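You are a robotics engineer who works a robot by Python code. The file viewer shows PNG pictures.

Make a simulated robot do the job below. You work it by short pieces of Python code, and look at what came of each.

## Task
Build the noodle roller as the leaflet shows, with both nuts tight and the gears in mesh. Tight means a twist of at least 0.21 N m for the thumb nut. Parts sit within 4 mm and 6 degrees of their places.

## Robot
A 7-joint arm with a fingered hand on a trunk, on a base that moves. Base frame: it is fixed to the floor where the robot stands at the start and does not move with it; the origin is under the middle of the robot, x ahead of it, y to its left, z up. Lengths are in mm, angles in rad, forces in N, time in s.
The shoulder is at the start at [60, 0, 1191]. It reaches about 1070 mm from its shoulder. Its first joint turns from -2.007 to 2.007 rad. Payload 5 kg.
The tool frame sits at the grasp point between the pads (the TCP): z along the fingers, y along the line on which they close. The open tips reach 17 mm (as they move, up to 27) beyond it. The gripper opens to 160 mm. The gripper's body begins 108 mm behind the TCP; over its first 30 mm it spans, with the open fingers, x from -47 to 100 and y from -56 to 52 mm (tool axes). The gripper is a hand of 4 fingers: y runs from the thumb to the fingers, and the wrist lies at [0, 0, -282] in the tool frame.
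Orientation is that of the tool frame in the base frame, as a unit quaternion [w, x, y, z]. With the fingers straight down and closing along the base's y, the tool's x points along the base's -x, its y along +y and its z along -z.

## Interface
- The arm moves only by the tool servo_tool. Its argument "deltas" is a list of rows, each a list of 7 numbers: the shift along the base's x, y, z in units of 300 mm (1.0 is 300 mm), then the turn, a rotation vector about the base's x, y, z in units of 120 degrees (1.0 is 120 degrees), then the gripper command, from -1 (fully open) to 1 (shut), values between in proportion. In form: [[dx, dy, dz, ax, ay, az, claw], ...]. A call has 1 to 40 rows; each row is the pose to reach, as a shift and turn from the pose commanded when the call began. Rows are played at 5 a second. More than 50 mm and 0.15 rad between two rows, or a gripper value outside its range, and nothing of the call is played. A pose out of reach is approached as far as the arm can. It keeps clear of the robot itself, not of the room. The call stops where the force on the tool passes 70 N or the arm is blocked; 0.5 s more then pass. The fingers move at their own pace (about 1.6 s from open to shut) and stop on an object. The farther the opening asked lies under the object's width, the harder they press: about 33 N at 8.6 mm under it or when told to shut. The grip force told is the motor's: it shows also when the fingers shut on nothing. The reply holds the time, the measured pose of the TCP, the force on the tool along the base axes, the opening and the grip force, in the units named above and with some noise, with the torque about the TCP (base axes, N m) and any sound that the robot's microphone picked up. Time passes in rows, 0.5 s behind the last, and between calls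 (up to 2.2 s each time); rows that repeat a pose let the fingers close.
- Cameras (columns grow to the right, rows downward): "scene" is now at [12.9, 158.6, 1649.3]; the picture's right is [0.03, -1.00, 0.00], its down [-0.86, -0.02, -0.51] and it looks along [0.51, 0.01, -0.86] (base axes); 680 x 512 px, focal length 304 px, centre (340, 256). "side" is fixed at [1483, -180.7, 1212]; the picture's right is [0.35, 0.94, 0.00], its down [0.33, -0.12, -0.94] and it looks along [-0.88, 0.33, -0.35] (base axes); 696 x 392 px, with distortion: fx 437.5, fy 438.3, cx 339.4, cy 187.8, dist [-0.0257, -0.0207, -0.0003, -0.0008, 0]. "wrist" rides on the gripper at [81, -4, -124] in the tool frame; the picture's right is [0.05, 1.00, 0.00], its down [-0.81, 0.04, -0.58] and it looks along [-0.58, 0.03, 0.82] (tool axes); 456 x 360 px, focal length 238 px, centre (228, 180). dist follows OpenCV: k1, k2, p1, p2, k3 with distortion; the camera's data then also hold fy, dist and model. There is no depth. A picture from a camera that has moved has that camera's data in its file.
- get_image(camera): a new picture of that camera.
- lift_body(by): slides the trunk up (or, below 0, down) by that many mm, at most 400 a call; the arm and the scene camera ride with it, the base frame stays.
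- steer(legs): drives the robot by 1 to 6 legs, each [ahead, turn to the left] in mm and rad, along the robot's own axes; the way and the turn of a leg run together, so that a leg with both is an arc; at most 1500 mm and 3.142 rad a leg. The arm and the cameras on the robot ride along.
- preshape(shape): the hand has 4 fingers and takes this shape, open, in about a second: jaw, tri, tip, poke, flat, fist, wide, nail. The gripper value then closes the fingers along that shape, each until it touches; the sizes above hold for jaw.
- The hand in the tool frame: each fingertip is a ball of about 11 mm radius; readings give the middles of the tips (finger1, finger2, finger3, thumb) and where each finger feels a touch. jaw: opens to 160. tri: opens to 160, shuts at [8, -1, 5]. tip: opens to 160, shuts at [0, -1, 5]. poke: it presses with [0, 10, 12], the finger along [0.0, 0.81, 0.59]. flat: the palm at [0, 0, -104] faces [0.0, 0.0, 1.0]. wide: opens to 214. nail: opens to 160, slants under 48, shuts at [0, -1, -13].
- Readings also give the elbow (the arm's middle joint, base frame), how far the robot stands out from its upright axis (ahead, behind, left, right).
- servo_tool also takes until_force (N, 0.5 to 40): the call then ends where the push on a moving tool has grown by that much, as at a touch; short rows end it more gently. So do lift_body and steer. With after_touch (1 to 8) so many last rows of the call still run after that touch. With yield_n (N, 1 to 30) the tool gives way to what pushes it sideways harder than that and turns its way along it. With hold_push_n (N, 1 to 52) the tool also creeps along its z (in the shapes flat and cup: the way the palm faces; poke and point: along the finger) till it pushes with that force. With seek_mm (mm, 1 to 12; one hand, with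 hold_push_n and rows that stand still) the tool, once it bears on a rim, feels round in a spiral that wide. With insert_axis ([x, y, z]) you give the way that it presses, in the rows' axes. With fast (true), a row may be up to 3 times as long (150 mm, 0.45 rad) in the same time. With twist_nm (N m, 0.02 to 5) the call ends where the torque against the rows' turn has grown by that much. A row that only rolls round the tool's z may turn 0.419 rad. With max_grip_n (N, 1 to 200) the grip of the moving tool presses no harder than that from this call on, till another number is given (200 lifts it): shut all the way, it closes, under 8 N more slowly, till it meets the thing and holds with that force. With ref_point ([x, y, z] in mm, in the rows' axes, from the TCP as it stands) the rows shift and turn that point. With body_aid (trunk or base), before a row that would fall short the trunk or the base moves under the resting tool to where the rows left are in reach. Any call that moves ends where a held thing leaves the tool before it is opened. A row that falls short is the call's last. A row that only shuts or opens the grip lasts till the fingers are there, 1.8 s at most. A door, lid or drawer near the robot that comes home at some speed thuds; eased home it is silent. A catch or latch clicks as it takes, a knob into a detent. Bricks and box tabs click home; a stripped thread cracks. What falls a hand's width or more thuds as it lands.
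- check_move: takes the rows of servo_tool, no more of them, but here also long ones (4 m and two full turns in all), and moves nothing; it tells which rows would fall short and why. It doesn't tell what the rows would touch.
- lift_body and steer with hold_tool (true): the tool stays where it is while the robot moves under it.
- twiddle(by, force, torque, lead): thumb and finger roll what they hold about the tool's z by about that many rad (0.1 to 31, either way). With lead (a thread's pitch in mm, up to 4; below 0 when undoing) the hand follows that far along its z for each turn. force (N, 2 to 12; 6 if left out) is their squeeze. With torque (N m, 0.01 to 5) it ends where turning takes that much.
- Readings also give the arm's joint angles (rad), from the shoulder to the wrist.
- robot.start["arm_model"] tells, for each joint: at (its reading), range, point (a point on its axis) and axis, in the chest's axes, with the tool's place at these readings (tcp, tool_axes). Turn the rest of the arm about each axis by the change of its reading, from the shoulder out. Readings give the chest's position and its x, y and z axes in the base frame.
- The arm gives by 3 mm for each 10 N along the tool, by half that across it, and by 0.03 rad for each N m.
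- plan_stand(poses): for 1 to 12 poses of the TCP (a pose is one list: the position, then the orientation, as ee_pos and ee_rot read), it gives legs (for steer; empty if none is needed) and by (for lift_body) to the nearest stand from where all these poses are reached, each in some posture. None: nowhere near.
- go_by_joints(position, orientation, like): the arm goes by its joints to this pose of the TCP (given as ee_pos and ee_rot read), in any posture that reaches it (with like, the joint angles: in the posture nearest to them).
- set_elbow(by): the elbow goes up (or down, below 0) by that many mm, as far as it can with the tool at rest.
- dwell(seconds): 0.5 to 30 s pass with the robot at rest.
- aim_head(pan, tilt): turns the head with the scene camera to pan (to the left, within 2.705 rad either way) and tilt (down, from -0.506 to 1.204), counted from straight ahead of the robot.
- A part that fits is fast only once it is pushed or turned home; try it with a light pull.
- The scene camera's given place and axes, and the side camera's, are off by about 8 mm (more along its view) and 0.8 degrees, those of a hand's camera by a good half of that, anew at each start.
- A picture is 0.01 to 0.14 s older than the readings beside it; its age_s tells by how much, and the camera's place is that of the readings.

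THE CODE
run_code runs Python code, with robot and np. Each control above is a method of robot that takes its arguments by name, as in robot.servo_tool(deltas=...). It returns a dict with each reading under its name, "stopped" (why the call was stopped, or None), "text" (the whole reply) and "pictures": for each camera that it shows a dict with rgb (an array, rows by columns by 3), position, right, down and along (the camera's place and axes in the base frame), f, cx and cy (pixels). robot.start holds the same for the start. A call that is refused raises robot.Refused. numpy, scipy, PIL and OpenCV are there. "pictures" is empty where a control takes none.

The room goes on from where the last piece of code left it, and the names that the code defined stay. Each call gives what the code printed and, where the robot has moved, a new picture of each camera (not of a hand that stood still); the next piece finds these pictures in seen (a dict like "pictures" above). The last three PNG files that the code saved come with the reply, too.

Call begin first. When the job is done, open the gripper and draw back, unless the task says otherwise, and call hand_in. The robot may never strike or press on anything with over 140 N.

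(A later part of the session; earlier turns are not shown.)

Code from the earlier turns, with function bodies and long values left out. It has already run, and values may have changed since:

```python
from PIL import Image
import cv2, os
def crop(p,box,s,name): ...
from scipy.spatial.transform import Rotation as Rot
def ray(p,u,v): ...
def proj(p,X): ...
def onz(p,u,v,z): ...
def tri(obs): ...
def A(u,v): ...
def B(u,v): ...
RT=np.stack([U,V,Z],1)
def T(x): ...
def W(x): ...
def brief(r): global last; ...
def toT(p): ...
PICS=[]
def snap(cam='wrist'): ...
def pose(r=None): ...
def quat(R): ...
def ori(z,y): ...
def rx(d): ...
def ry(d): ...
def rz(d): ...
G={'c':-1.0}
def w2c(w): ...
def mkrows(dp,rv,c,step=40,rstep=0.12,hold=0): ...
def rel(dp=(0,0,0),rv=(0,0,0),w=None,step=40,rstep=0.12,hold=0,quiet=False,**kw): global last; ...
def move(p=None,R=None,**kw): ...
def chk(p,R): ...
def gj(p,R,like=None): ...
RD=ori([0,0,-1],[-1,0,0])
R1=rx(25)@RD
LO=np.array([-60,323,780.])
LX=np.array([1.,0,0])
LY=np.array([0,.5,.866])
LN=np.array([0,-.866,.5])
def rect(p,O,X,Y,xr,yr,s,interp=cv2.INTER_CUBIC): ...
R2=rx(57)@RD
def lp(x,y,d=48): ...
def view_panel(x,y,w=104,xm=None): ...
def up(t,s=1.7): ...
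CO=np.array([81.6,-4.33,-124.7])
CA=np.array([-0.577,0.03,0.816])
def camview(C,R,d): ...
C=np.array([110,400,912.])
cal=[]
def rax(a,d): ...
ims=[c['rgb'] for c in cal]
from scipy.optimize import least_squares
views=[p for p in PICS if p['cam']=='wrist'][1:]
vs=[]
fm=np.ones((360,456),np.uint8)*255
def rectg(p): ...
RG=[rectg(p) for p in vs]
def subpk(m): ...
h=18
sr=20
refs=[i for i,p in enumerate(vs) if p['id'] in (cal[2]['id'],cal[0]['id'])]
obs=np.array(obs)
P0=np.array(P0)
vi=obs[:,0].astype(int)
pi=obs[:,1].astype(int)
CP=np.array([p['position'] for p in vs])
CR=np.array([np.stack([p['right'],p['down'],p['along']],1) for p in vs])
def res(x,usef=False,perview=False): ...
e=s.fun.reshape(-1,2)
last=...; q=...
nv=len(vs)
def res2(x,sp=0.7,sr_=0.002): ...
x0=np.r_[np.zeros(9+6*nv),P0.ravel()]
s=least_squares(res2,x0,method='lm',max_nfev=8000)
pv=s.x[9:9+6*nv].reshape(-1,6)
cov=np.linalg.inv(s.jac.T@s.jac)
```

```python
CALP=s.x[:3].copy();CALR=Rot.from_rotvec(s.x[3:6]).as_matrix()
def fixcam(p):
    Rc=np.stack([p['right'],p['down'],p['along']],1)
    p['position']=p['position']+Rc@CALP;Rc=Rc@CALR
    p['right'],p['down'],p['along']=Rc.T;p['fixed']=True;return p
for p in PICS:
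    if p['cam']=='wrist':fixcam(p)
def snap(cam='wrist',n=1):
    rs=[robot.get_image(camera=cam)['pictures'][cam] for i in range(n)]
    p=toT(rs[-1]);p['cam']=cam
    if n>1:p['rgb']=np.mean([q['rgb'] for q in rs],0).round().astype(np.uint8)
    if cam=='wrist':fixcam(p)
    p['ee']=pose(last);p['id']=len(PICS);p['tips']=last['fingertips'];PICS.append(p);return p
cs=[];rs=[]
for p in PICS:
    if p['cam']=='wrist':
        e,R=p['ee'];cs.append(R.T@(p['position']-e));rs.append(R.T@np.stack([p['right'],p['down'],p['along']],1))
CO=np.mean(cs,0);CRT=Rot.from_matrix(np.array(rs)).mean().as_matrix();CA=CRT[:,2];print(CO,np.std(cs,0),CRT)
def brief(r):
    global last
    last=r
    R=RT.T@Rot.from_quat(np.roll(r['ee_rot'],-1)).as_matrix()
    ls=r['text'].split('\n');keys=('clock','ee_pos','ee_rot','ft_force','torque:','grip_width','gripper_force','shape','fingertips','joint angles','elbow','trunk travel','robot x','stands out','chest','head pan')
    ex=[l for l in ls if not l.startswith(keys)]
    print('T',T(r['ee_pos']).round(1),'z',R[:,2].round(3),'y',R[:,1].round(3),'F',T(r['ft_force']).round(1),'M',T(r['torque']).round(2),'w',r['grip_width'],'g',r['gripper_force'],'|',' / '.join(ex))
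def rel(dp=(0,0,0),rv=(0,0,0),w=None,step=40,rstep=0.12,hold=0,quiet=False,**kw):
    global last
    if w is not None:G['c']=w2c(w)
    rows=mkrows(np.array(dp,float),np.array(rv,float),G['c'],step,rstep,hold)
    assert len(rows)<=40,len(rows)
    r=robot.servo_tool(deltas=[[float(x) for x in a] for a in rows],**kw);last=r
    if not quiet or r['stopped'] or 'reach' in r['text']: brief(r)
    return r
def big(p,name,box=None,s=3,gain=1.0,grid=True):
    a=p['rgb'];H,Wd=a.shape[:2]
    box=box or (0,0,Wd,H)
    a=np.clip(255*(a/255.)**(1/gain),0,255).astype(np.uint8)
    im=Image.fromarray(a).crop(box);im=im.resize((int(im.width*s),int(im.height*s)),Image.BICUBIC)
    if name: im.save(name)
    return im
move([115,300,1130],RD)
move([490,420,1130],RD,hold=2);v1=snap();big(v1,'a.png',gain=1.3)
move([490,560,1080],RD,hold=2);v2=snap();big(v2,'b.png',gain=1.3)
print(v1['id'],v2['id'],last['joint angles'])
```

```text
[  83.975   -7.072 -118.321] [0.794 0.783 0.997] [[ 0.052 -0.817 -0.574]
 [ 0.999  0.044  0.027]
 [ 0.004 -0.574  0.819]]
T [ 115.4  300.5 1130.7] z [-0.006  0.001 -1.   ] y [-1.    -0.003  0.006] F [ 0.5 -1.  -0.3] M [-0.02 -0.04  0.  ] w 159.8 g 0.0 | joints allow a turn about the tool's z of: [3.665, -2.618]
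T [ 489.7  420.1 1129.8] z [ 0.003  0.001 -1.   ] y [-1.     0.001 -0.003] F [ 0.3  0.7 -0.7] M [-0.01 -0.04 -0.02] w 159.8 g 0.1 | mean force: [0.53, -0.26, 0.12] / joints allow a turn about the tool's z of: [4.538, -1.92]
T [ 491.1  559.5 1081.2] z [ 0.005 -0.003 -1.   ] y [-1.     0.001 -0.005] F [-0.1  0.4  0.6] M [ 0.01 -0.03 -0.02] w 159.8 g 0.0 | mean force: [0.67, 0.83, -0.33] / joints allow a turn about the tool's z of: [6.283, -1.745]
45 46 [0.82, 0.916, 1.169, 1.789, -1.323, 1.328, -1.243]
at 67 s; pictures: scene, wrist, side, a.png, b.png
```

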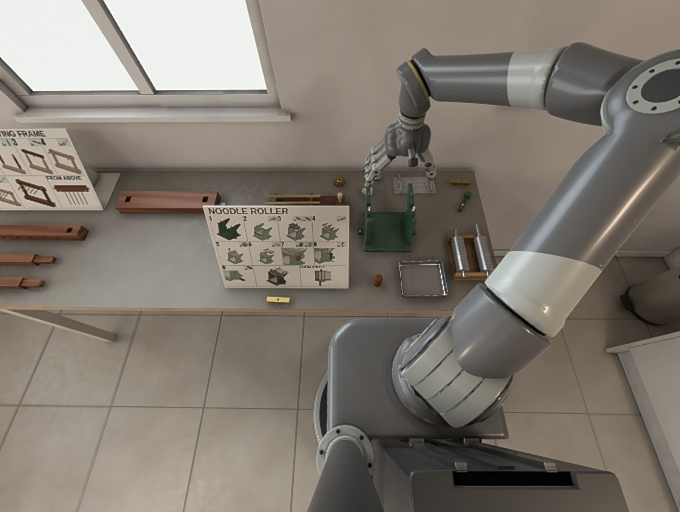

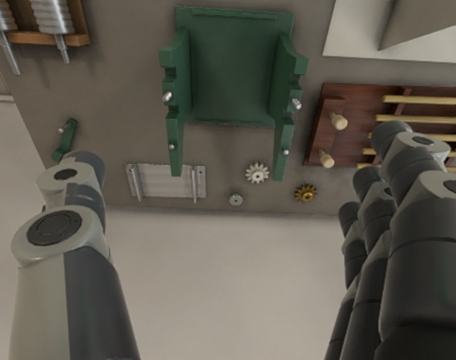

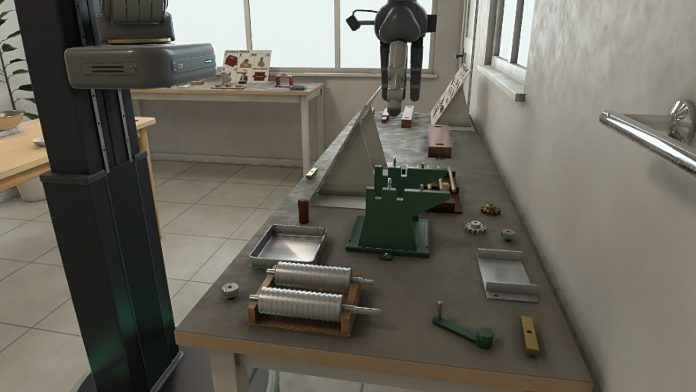

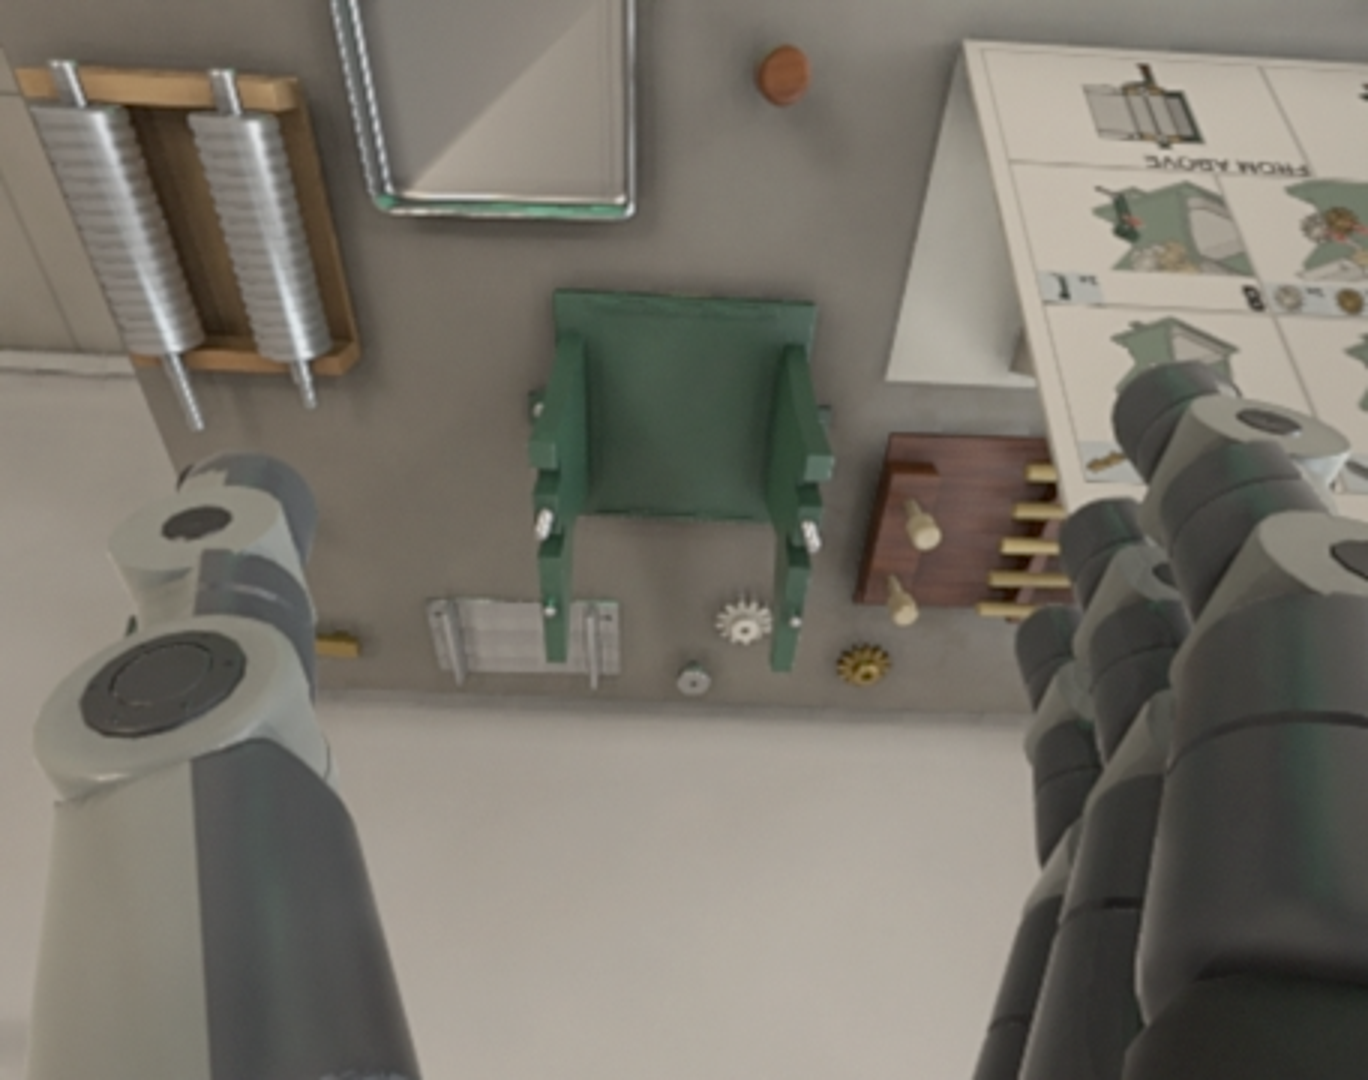

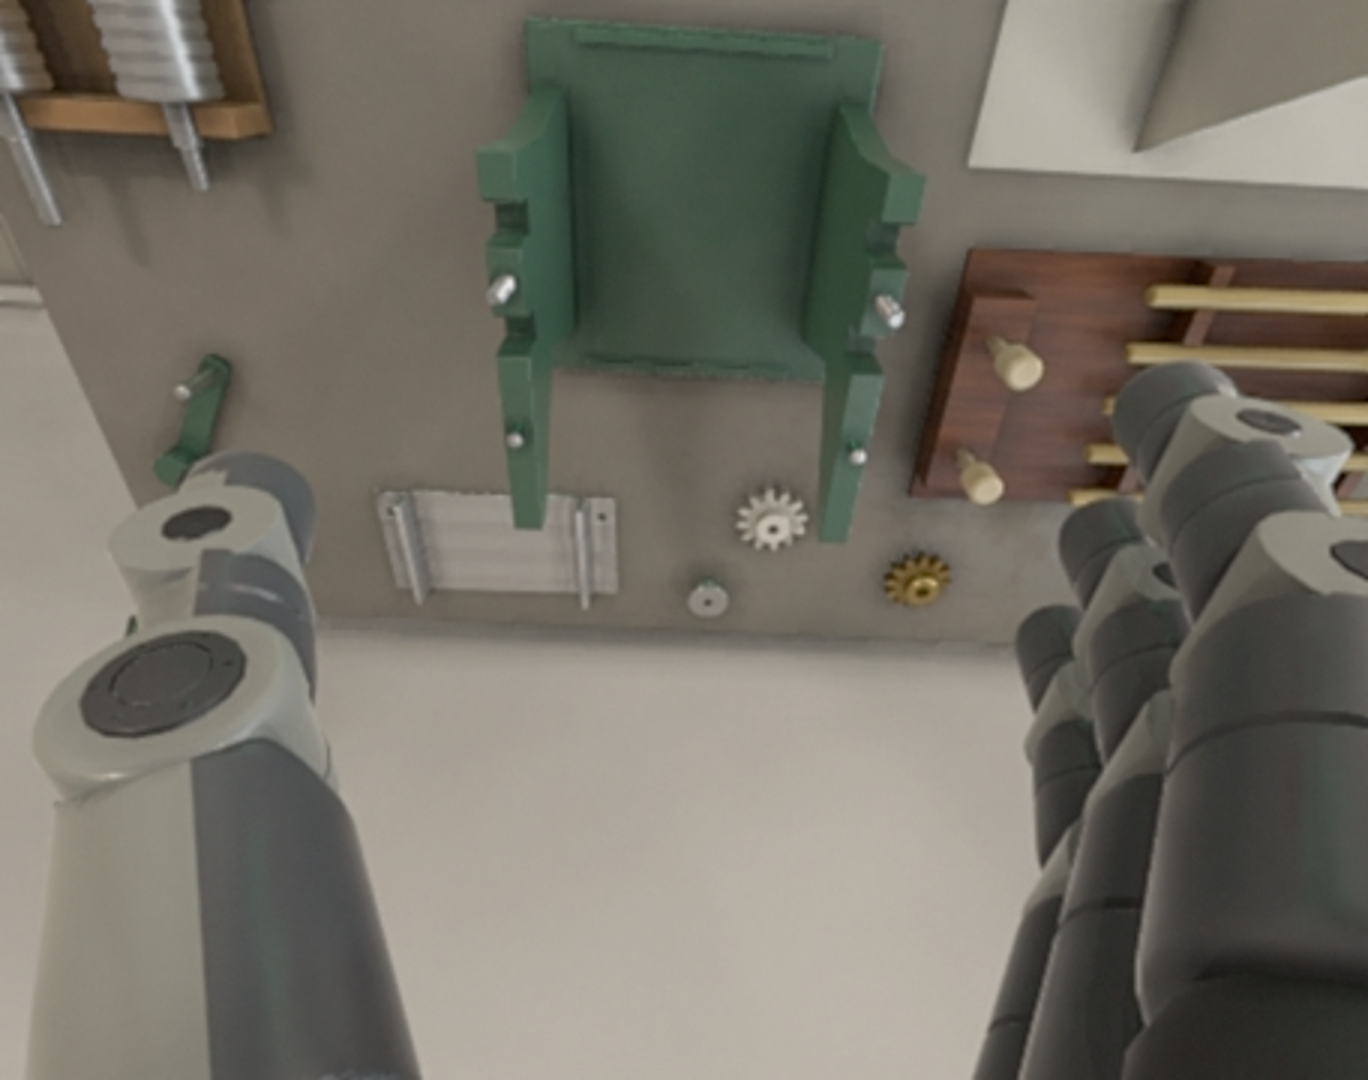

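```python
from PIL import ImageDraw
def O(p,u,v,s=3,box=(0,0)):return (p,box[0]+u/s,box[1]+v/s)
print('studR',tri([O(v1,543,527),O(v2,498,296)]),'studL',tri([O(v1,812,540),O(v2,893,318)]))
print('armendR',tri([O(v1,555,660),O(v2,528,528)]),'armendL',tri([O(v1,781,671),O(v2,832,542)]))
def ortho(p,z,ur,vr,s=6,gain=1.3,tick=10,O_=None,X=None,Y=None):
    if O_ is None:O_=[0,0,z];X=[1,0,0];Y=[0,1,0]
    a=rect(p,O_,X,Y,ur,vr,s)
    a=np.clip(255*(a/255.)**(1/gain),0,255).astype(np.uint8)
    im=Image.fromarray(a);d=ImageDraw.Draw(im)
    us=np.arange(np.ceil(ur[0]/tick)*tick,ur[1],tick);vs_=np.arange(np.ceil(vr[0]/tick)*tick,vr[1],tick)
    for u in us:
        x=(u-ur[0])*s
        for v in vs_:
            y=(vr[1]-v)*s;d.line([x-2,y,x+2,y],fill=(255,0,0));d.line([x,y-2,x,y+2],fill=(255,0,0))
        if s*tick>=40 or round(u/tick)%2==0:d.text((x-8,0),'%d'%u,fill=(255,255,0))
    for v in vs_:
        if s*tick>=40 or round(v/tick)%2==0:d.text((0,(vr[1]-v)*s-5),'%d'%v,fill=(255,255,0))
    return im
def cat(ims,name,ncol=None):
    ncol=ncol or len(ims);w=max(i.width for i in ims);h=max(i.height for i in ims);nr=-(-len(ims)//ncol)
    o=Image.new('RGB',(w*ncol+4*(ncol-1),h*nr+4*(nr-1)),(255,255,255))
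    for k,i in enumerate(ims):o.paste(i,((k%ncol)*(w+4),(k//ncol)*(h+4)))
    o.save(name)
move([485,590,975],RD,hold=2);v3=snap(n=3);big(v3,'a.png',gain=1.3)
move([490,510,985],RD,hold=2);v4=snap(n=3);big(v4,'b.png',gain=1.3)
```

```text
studR (array([565.795, 558.451, 924.989]), [0.5, 0.5]) studL (array([416.439, 558.765, 925.826]), [0.7, 0.7])
armendR (array([567.384, 675.906, 908.153]), [0.4, 0.4]) armendL (array([418.56 , 671.711, 914.417]), [0.2, 0.2])
T [484.5 589.2 974.3] z [-0.003 -0.001 -1.   ] y [-1.     0.004  0.003] F [-0.2  0.3 -0.2] M [0.01 0.02 0.02] w 159.8 g 0.0 | mean force: [-0.06, 0.51, -0.76] / joints allow a turn about the tool's z of: [6.109, -1.745]
T [490.4 511.5 985. ] z [ 0.005  0.002 -1.   ] y [-1.    -0.006 -0.005] F [-0.1 -0.5  0. ] M [ 0.01 -0.02  0.01] w 159.8 g 0.0 | mean force: [-0.34, -0.19, -0.26] / joints allow a turn about the tool's z of: [6.283, -1.92]
at 70 s; pictures: scene, wrist, side, a.png, b.png
```

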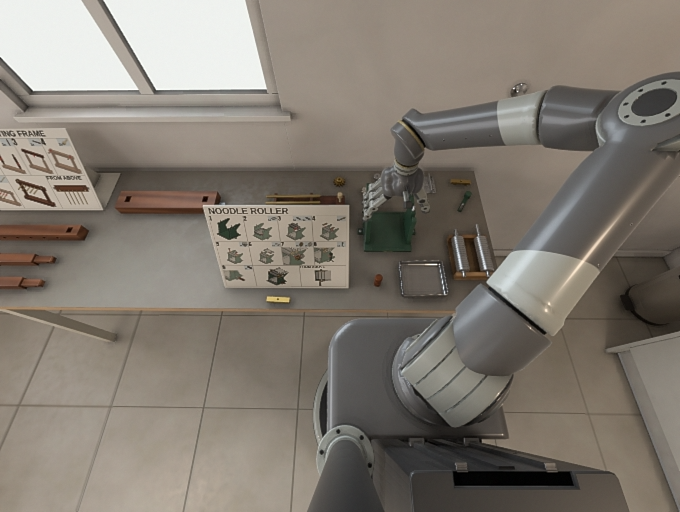

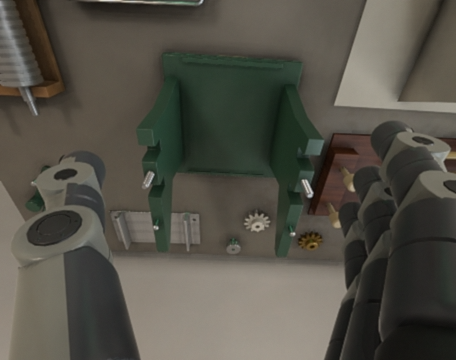

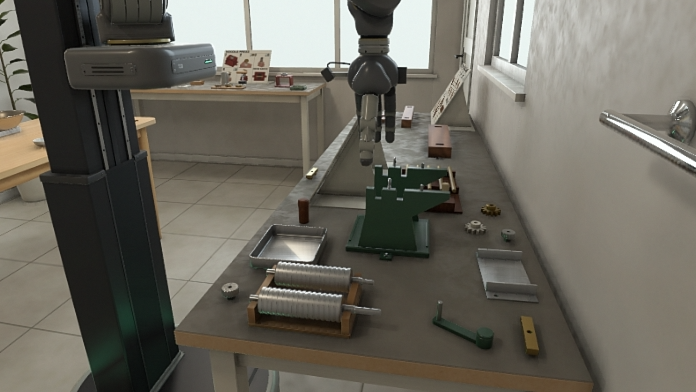

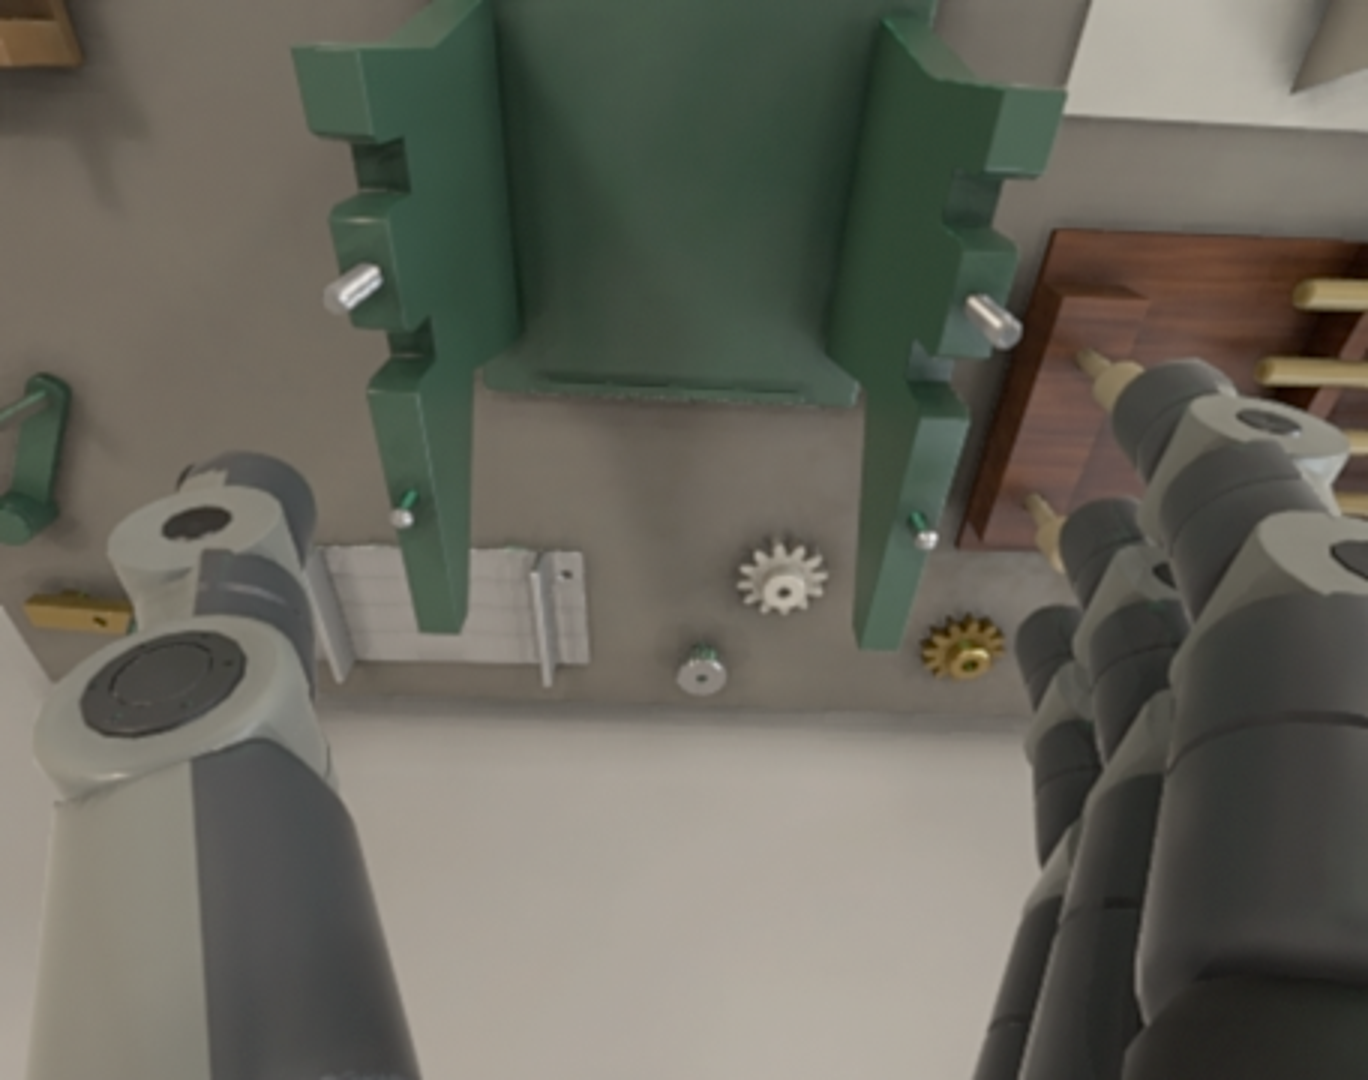

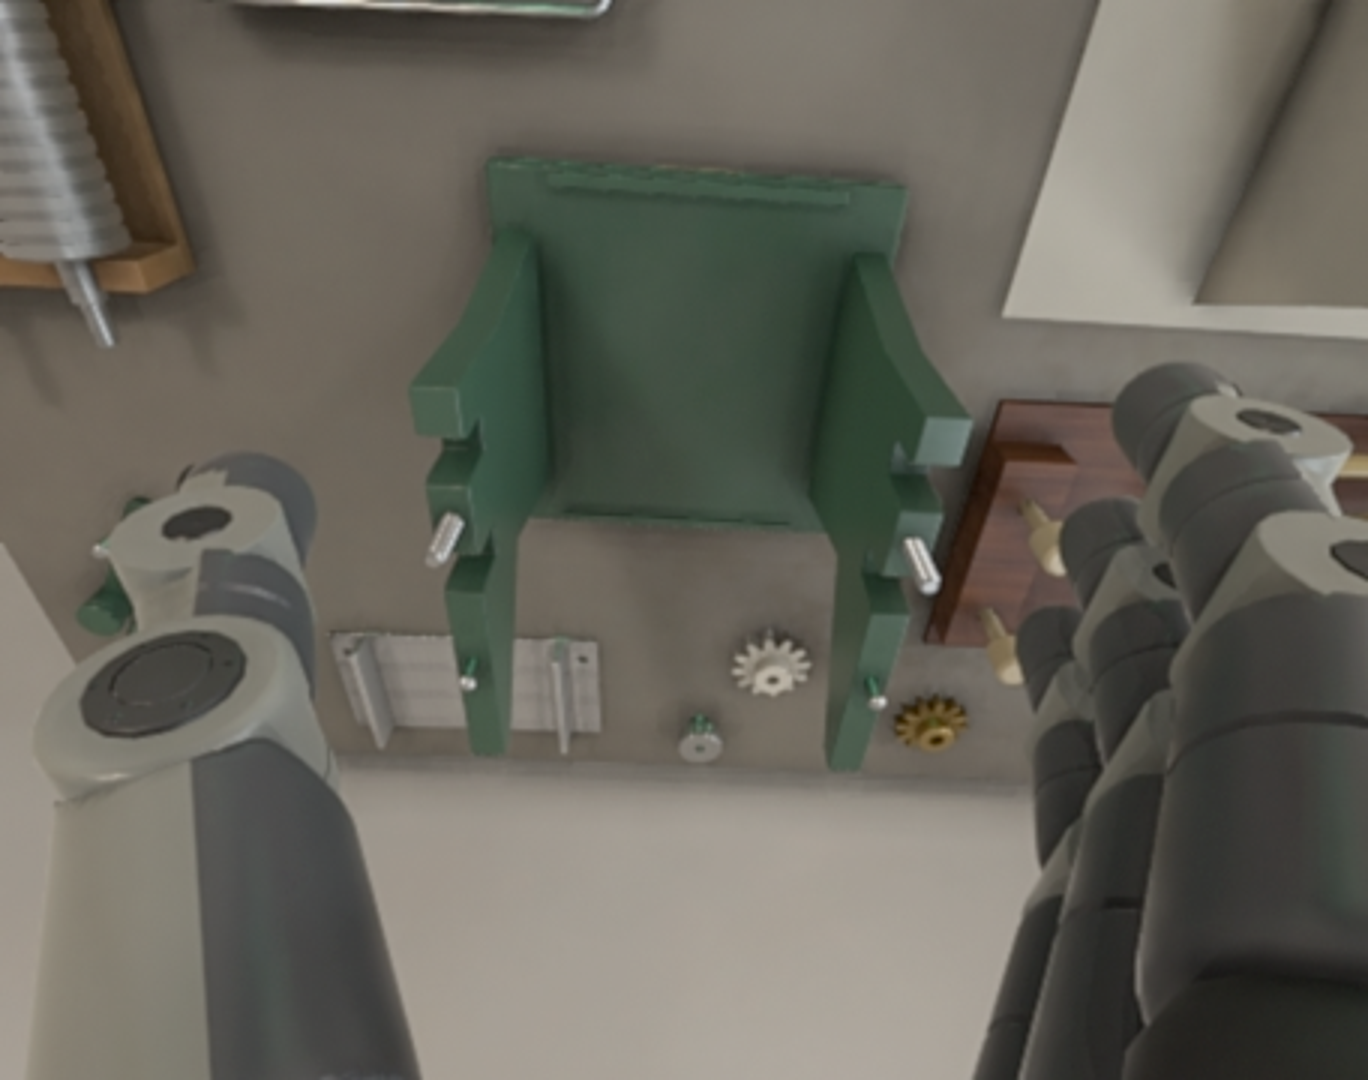

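```python
RE=rz(90)@RD   # camera on +u side
move([590,570,990],RE,hold=2);v5=snap(n=3)
Rt=ry(25)@RE;print(Rt)
move([640,570,930],Rt,hold=2);v6=snap(n=3)
big(v5,'a.png',gain=1.3);big(v6,'b.png',gain=1.3);print(last['joint angles'],T(last['elbow']))
```

```text
T [589.7 568.3 989.8] z [ 0.001 -0.002 -1.   ] y [-0.002 -1.     0.002] F [-0.1  0.7  0.2] M [ 0.    0.01 -0.02] w 159.8 g 0.1 | mean force: [0.03, 0.57, -0.18] / joints allow a turn about the tool's z of: [6.283, 0.0]
[[ 0.906 -0.    -0.423]
 [-0.    -1.     0.   ]
 [-0.423  0.    -0.906]]
T [605.4 569.1 971.9] z [-0.126  0.    -0.992] y [-0.001 -1.     0.   ] F [ 0.5  0.5 -0.2] M [-0.02  0.01 -0.03] w 159.8 g 0.0 | out of reach, approached as far as the arm can: row 2 (row 2: joint 7 at its end (1 is at the shoulder); short by 16.0 mm and 0.087 rad) / joints allow a turn about the tool's z of: [6.283, 0.0]
[1.07, 1.304, 1.239, 1.705, -1.606, 1.36, -3.007] [ 804.613  234.517 1378.   ]
at 74 s; pictures: scene, wrist, side, a.png, b.png
```

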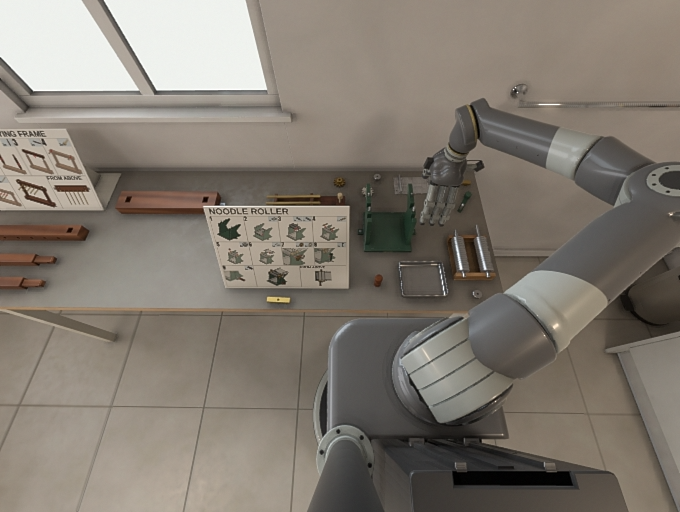

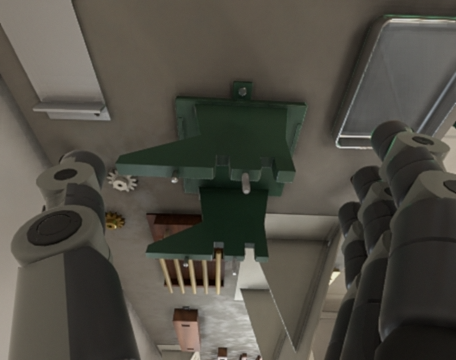

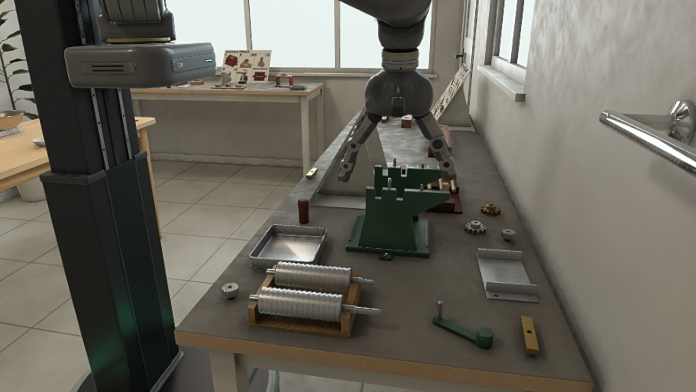

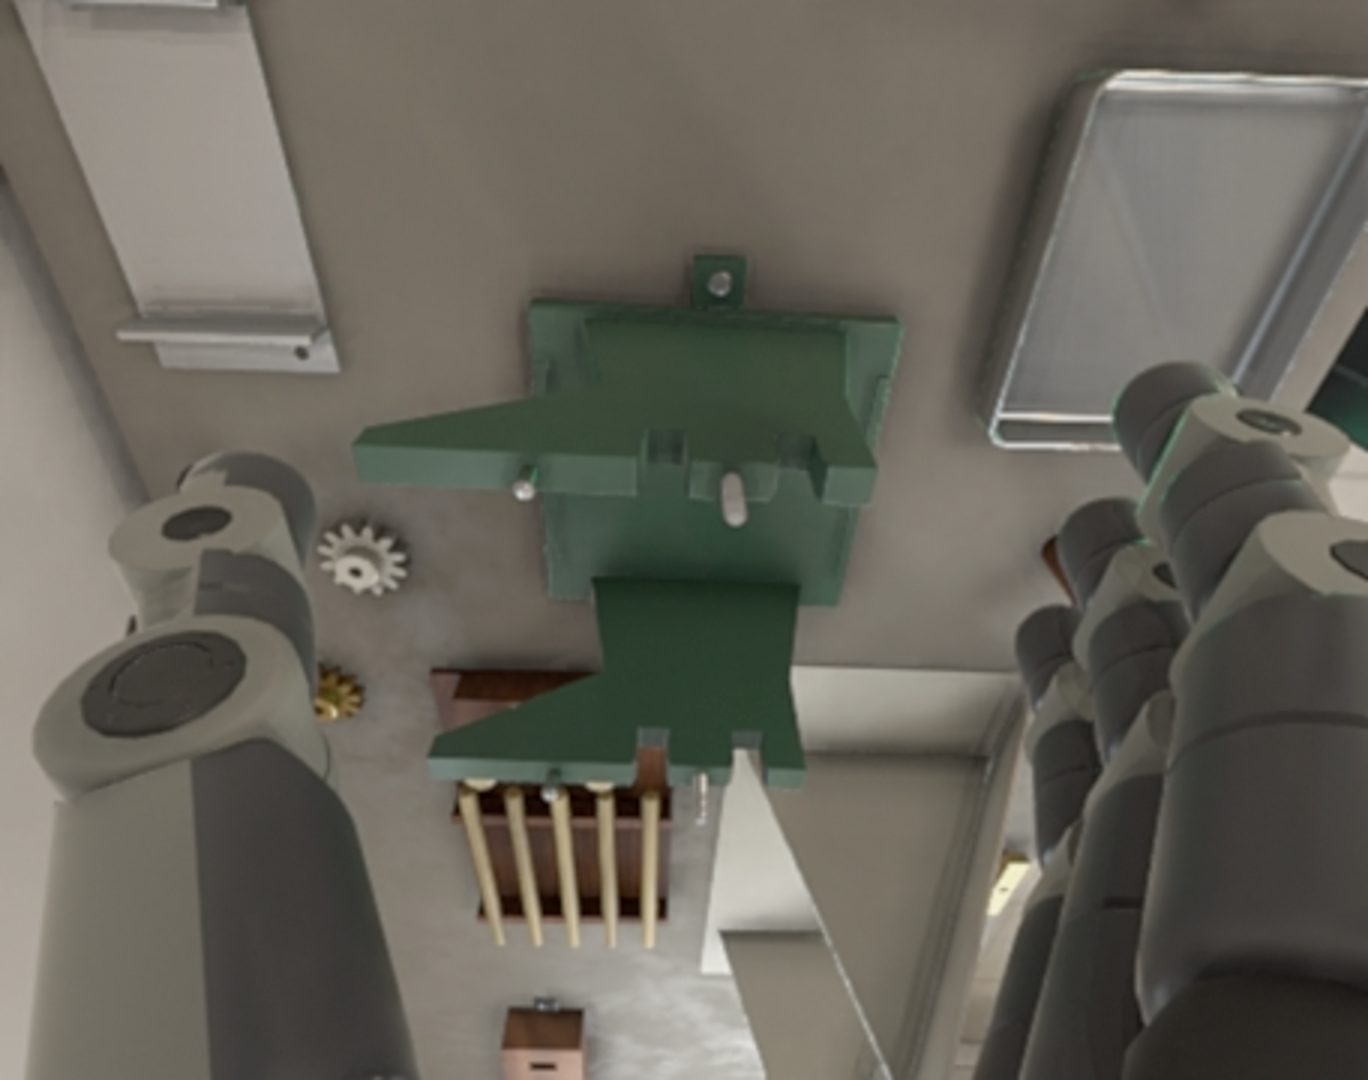

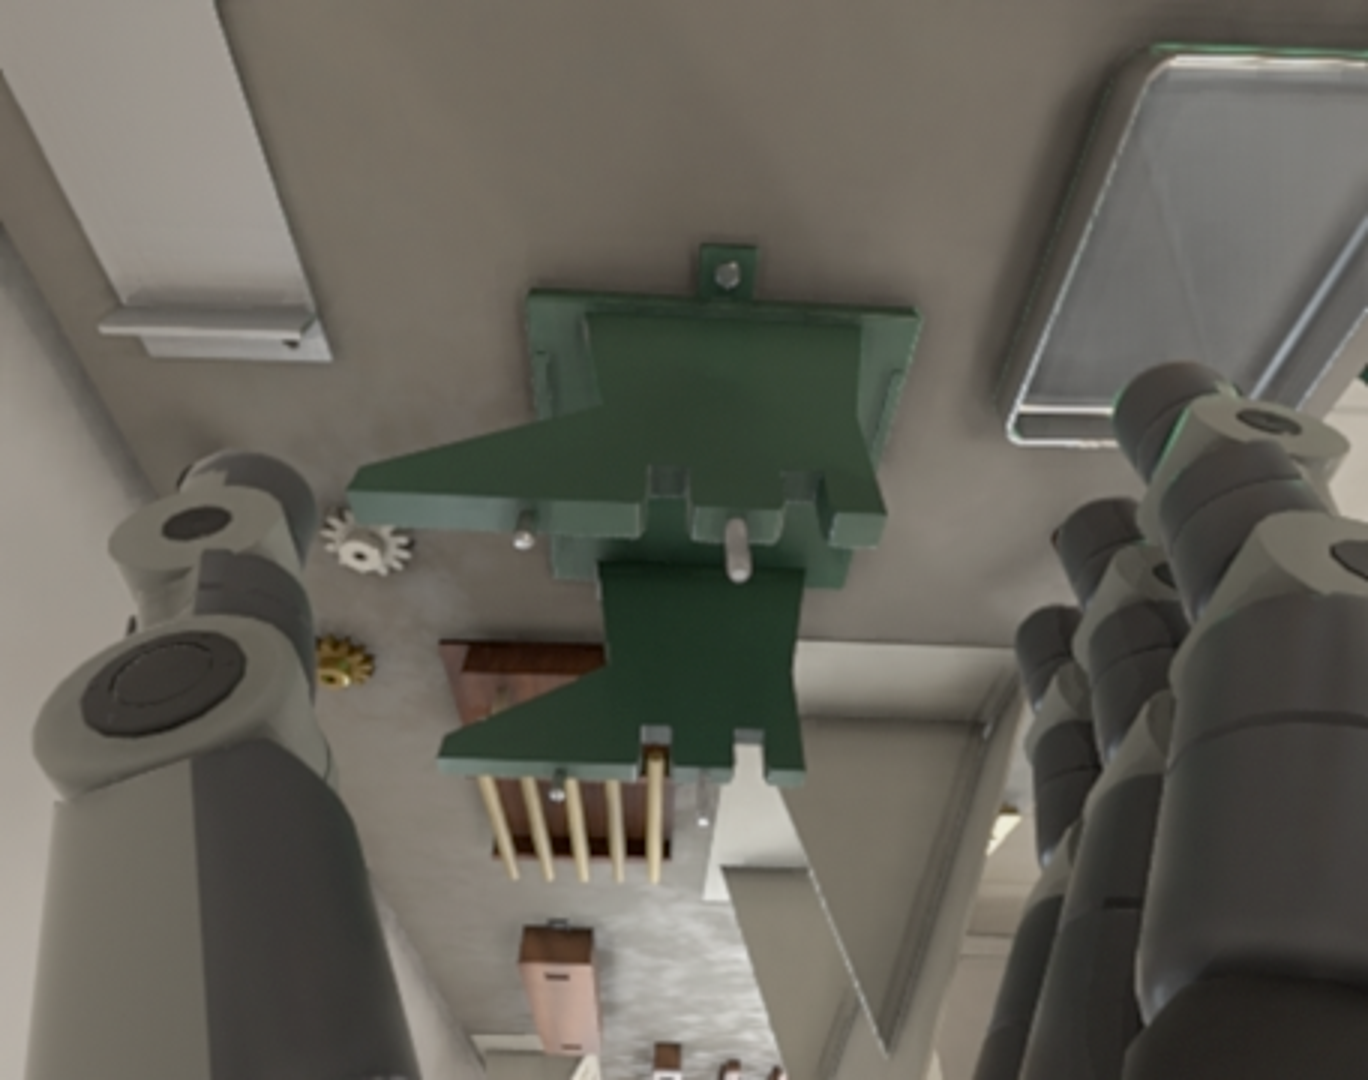

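```python
def t3(name,*o):
    X,e=tri([O(*a) for a in o]);print(name,X.round(1),e);return X
t3('Rfo',(v3,294,47),(v4,411,385),(v5,876,467));t3('Rfi',(v3,358,50),(v4,458,389),(v5,868,503))
t3('Rso',(v3,310,132),(v4,418,433),(v5,829,467));t3('Rsi',(v3,372,137),(v4,462,436),(v5,824,501))
t3('Rstud',(v3,339,297),(v4,436,557),(v5,735,515),(v6,739,571));t3('Rpin',(v3,403,517),(v4,468,683),(v5,524,490),(v6,524,541))
t3('Reo',(v3,419,632),(v4,473,754),(v5,354,447));t3('Rei',(v3,461,634),(v4,504,756),(v5,360,479))
t3('Lfi',(v3,1005,86),(v4,926,416),(v5,805,769));t3('Lfo',(v3,1065,90),(v4,971,418),(v5,803,786))
t3('Lstud',(v3,1007,333),(v4,930,585),(v5,702,819),(v6,703,821));t3('Lpin',(v3,927,540),(v4,878,702),(v5,551,795),(v6,557,795))
t3('Lei',(v3,860,649),(v4,830,770),(v5,429,760));t3('Leo',(v3,897,651),(v4,860,771),(v5,433,778))
t3('B+-',(v4,487,160),(v5,902,321),(v2,525,21));t3('B--',(v4,907,187),(v5,837,605),(v2,882,43));t3('B++',(v3,484,388),(v5,530,304));t3('B-+',(v3,858,403),(v5,549,598))
t3('gearW',(v3,785,593),(v4,773,680),(v5,356,572),(v2,773,529));t3('nut2',(v3,702,678),(v4,700,745),(v2,708,602));t3('gearY',(v3,971,665),(v4,939,739),(v2,924,590))
t3('feed hole',(v3,566,574),(v4,583,660),(v5,301,353),(v2,602,517));t3('feed corner',(v3,584,552),(v4,599,643),(v5,340,374));t3('feed corner2',(v3,590,663),(v4,602,731),(v5,161,367))
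move([600,500,1000],RD)
move([600,400,930],RD,hold=2);v7=snap(n=3)
move([740,470,930],RD,hold=2);v8=snap(n=3)
big(v7,'a.png',gain=1.2);big(v8,'b.png',gain=1.2);print(last['joint angles'],T(last['elbow']))
```

```text
Rfo [569.9 511.5 917.1] [0.8, 0.5, 0.4]
Rfi [556.9 511.6 917.4] [0.7, 0.5, 0.5]
Rso [569.9 526.2 918.2] [1.2, 0.8, 0.5]
Rsi [557.3 526.3 917.9] [1.4, 0.6, 1.0]
Rstud [563.4 555.5 937.1] [0.9, 0.3, 0.6, 0.7]
Rpin [563.4 617.4 928.5] [1.4, 0.2, 0.7, 0.8]
Reo [569.8 668.7 919.5] [1.2, 0.6, 0.8]
Rei [557.4 670.4 917.9] [1.3, 0.0, 1.3]
Lfi [423.9 511.7 917.3] [0.5, 0.3, 0.3]
Lfo [411.2 511.4 917. ] [1.0, 0.1, 1.1]
Lstud [417.5 556.  938.1] [1.2, 0.2, 0.9, 0.6]
Lpin [417.5 617.9 928.8] [1.5, 0.5, 0.8, 0.6]
Lei [424.7 669.  919.7] [1.4, 0.6, 0.9]
Leo [412.1 669.5 919.3] [1.5, 0.7, 1.0]
B+- [574.7 471.6 788.4] [0.5, 0.1, 0.5]
B-- [407.1 471.7 788.2] [0.5, 0.2, 0.5]
B++ [574.9 638.5 792.3] [0.9, 0.9]
B-+ [404.8 640.  789.1] [0.1, 0.1]
gearW [427.1 742.3 800.2] [1.9, 0.8, 0.6, 0.9]
nut2 [466.1 814.5 793.2] [2.0, 1.1, 1.0]
gearY [313.8 788.9 800.8] [2.2, 1.3, 1.1]
feed hole [544.2 749.  783.7] [1.0, 0.8, 0.5, 0.4]
feed corner [534.  733.9 783.1] [1.1, 0.5, 1.0]
feed corner2 [533.  818.8 781.1] [1.1, 0.9, 0.3]
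T [ 599.8  500.5 1002.3] z [ 0.     0.004 -1.   ] y [-1.     0.006 -0.   ] F [-0.1 -0.9 -0.8] M [-0.03 -0.01  0.01] w 159.8 g 0.1 | joints allow a turn about the tool's z of: [4.712, -1.745]
T [599.3 400.1 926.4] z [ 0.002 -0.005 -1.   ] y [-1.    -0.003 -0.002] F [-0.1  0.  -1. ] M [ 0.   -0.02  0.01] w 159.8 g 0.0 | mean force: [-0.27, -0.3, -0.68] / joints allow a turn about the tool's z of: [4.538, -1.92]
T [740.8 469.5 933. ] z [-0.004  0.005 -1.   ] y [-1.     0.004  0.004] F [-0.6  0.4  0.3] M [ 0.01 -0.04 -0.03] w 159.8 g 0.1 | mean force: [0.82, 0.08, -0.5] / joints allow a turn about the tool's z of: [4.887, -1.396]
[1.368, 1.274, 1.159, 1.892, -1.751, 1.288, -1.497] [ 852.089  131.422 1389.6  ]
at 80 s; pictures: scene, wrist, side, a.png, b.png
```

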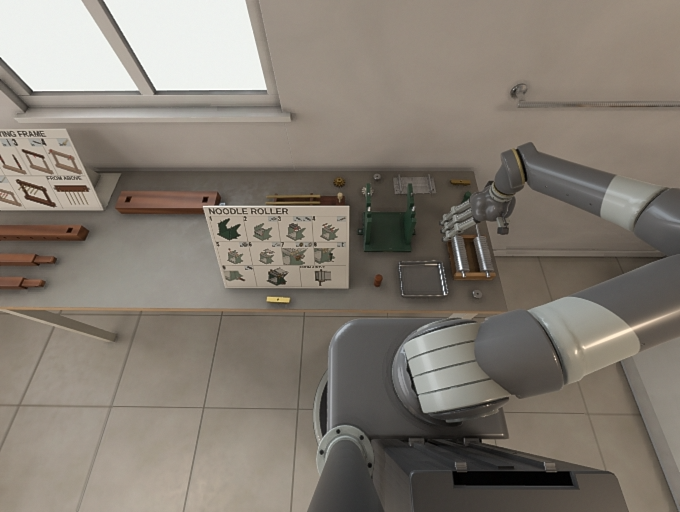

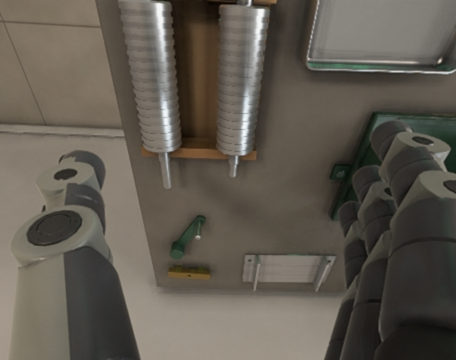

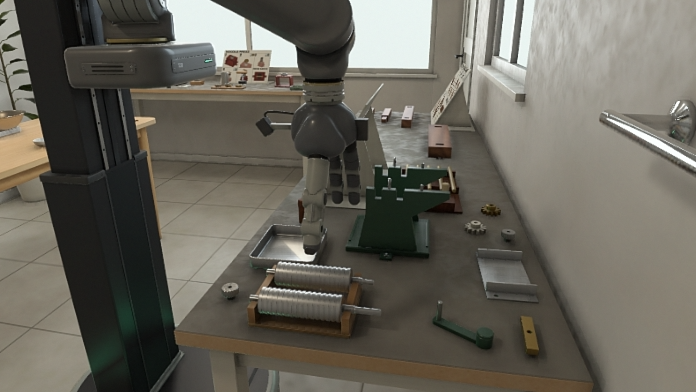

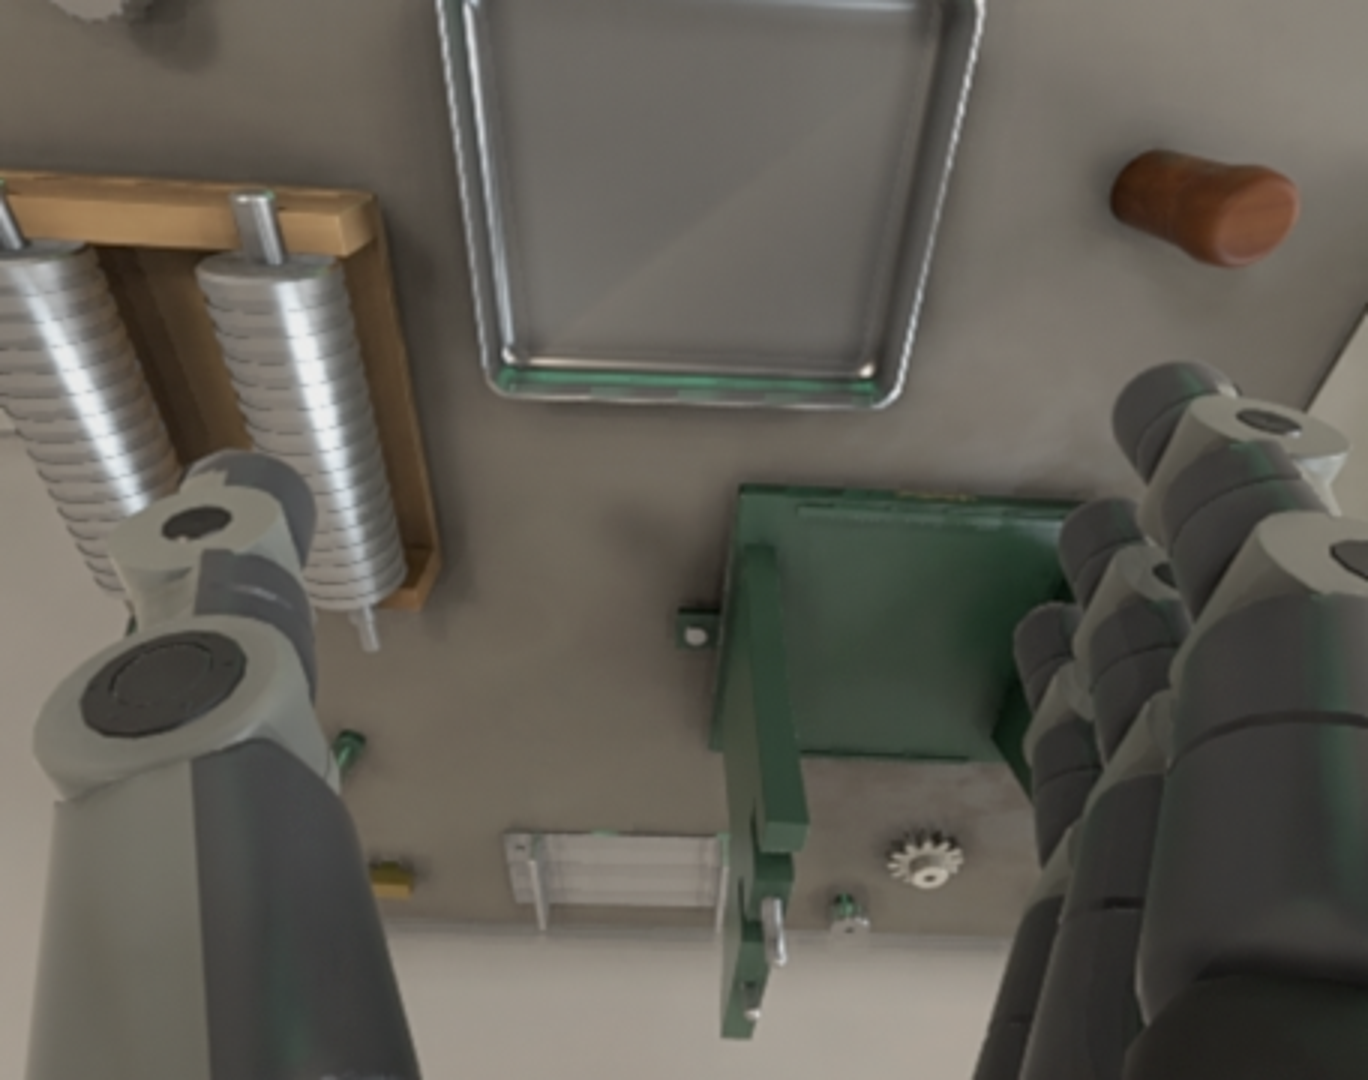

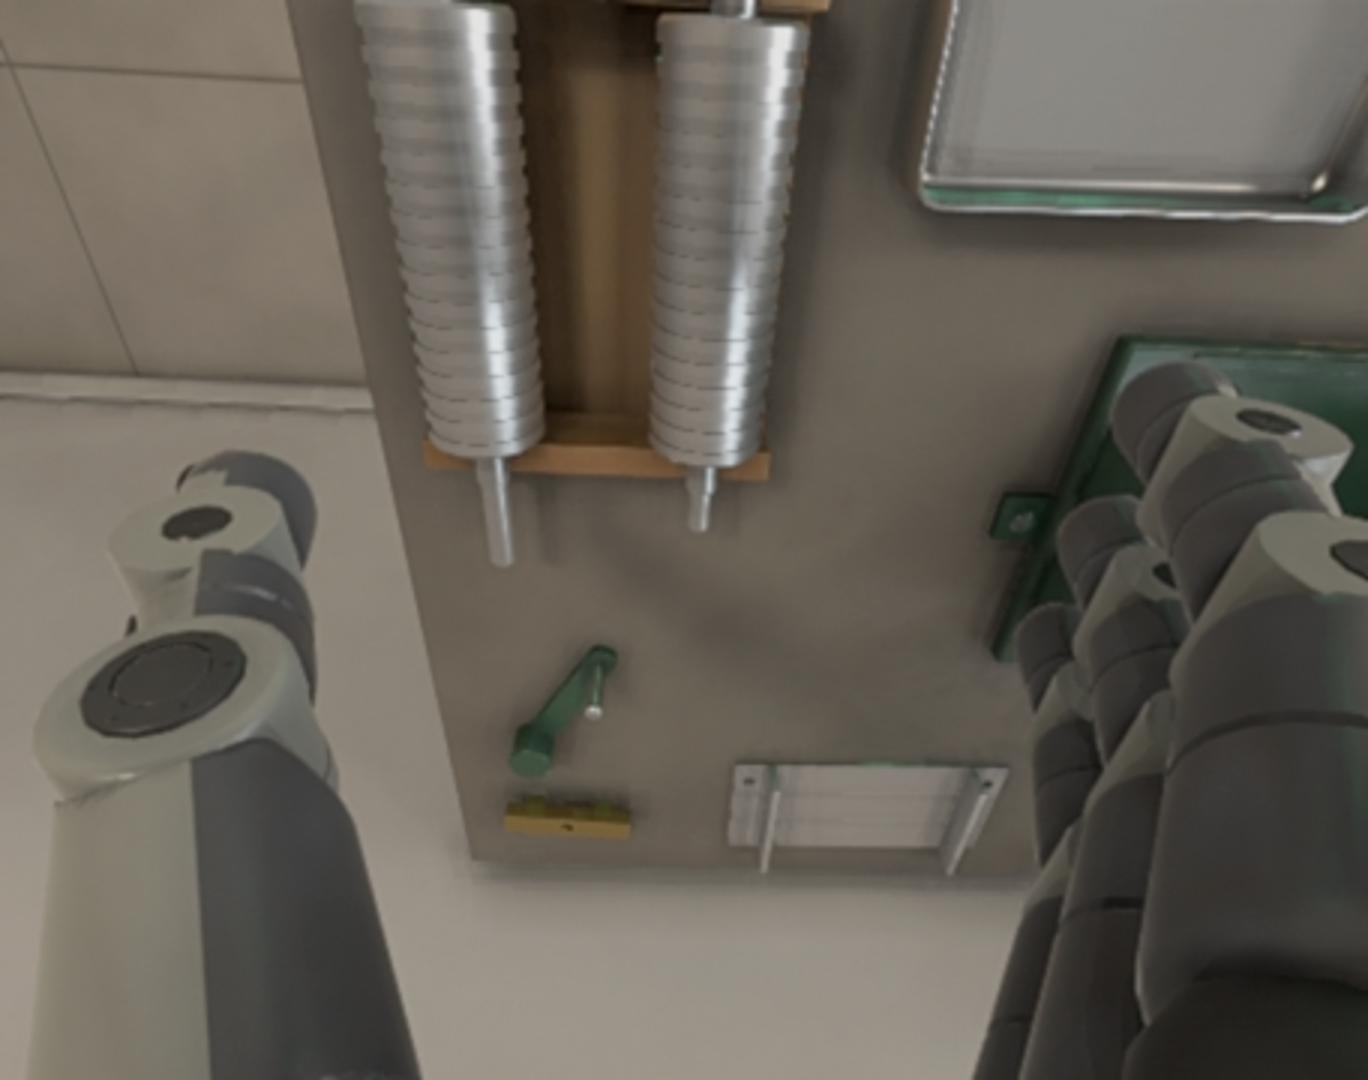

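```python
move([765,570,875],RD,hold=2);v9=snap(n=3)
move([745,400,900],RD,hold=2);v10=snap(n=3)
move([600,340,900],RD,hold=2);v11=snap(n=3)
big(v9,'a.png',box=(120,0,360,260),s=5,gain=1.2)
cat([ortho(v10,822,(670,820),(280,550),s=4),ortho(v8,822,(670,820),(280,550),s=4)],'b.png')
cat([ortho(v11,805,(500,680),(280,460),s=4),ortho(v7,805,(500,680),(280,460),s=4),ortho(v5,805,(500,680),(280,460),s=4),ortho(v8,805,(500,680),(280,460),s=4)],'c.png',2)
```

```text
T [764.3 569.8 873.8] z [ 0.001 -0.003 -1.   ] y [-1.     0.004 -0.001] F [ 0.8  1.4 -1. ] M [-0.02 -0.    0.03] w 159.8 g 0.0 | mean force: [0.76, 0.49, -0.09] / joints allow a turn about the tool's z of: [4.887, -1.222]
T [746.3 399.1 901.1] z [ 0.002 -0.001 -1.   ] y [-1.    -0.003 -0.002] F [-0.2 -0.  -0.2] M [0.   0.   0.01] w 159.8 g 0.1 | mean force: [-0.21, -0.19, 0.3] / joints allow a turn about the tool's z of: [4.887, -1.571]
T [598.8 339.7 899.3] z [-0.001 -0.002 -1.   ] y [-1.    -0.003  0.001] F [ 0.4 -0.6 -0.2] M [ 0.01 -0.02 -0.01] w 159.8 g 0.1 | mean force: [-0.65, 0.1, -0.07] / joints allow a turn about the tool's z of: [3.665, -2.269]
at 84 s; pictures: scene, wrist, side, a.png, b.png, c.png
```

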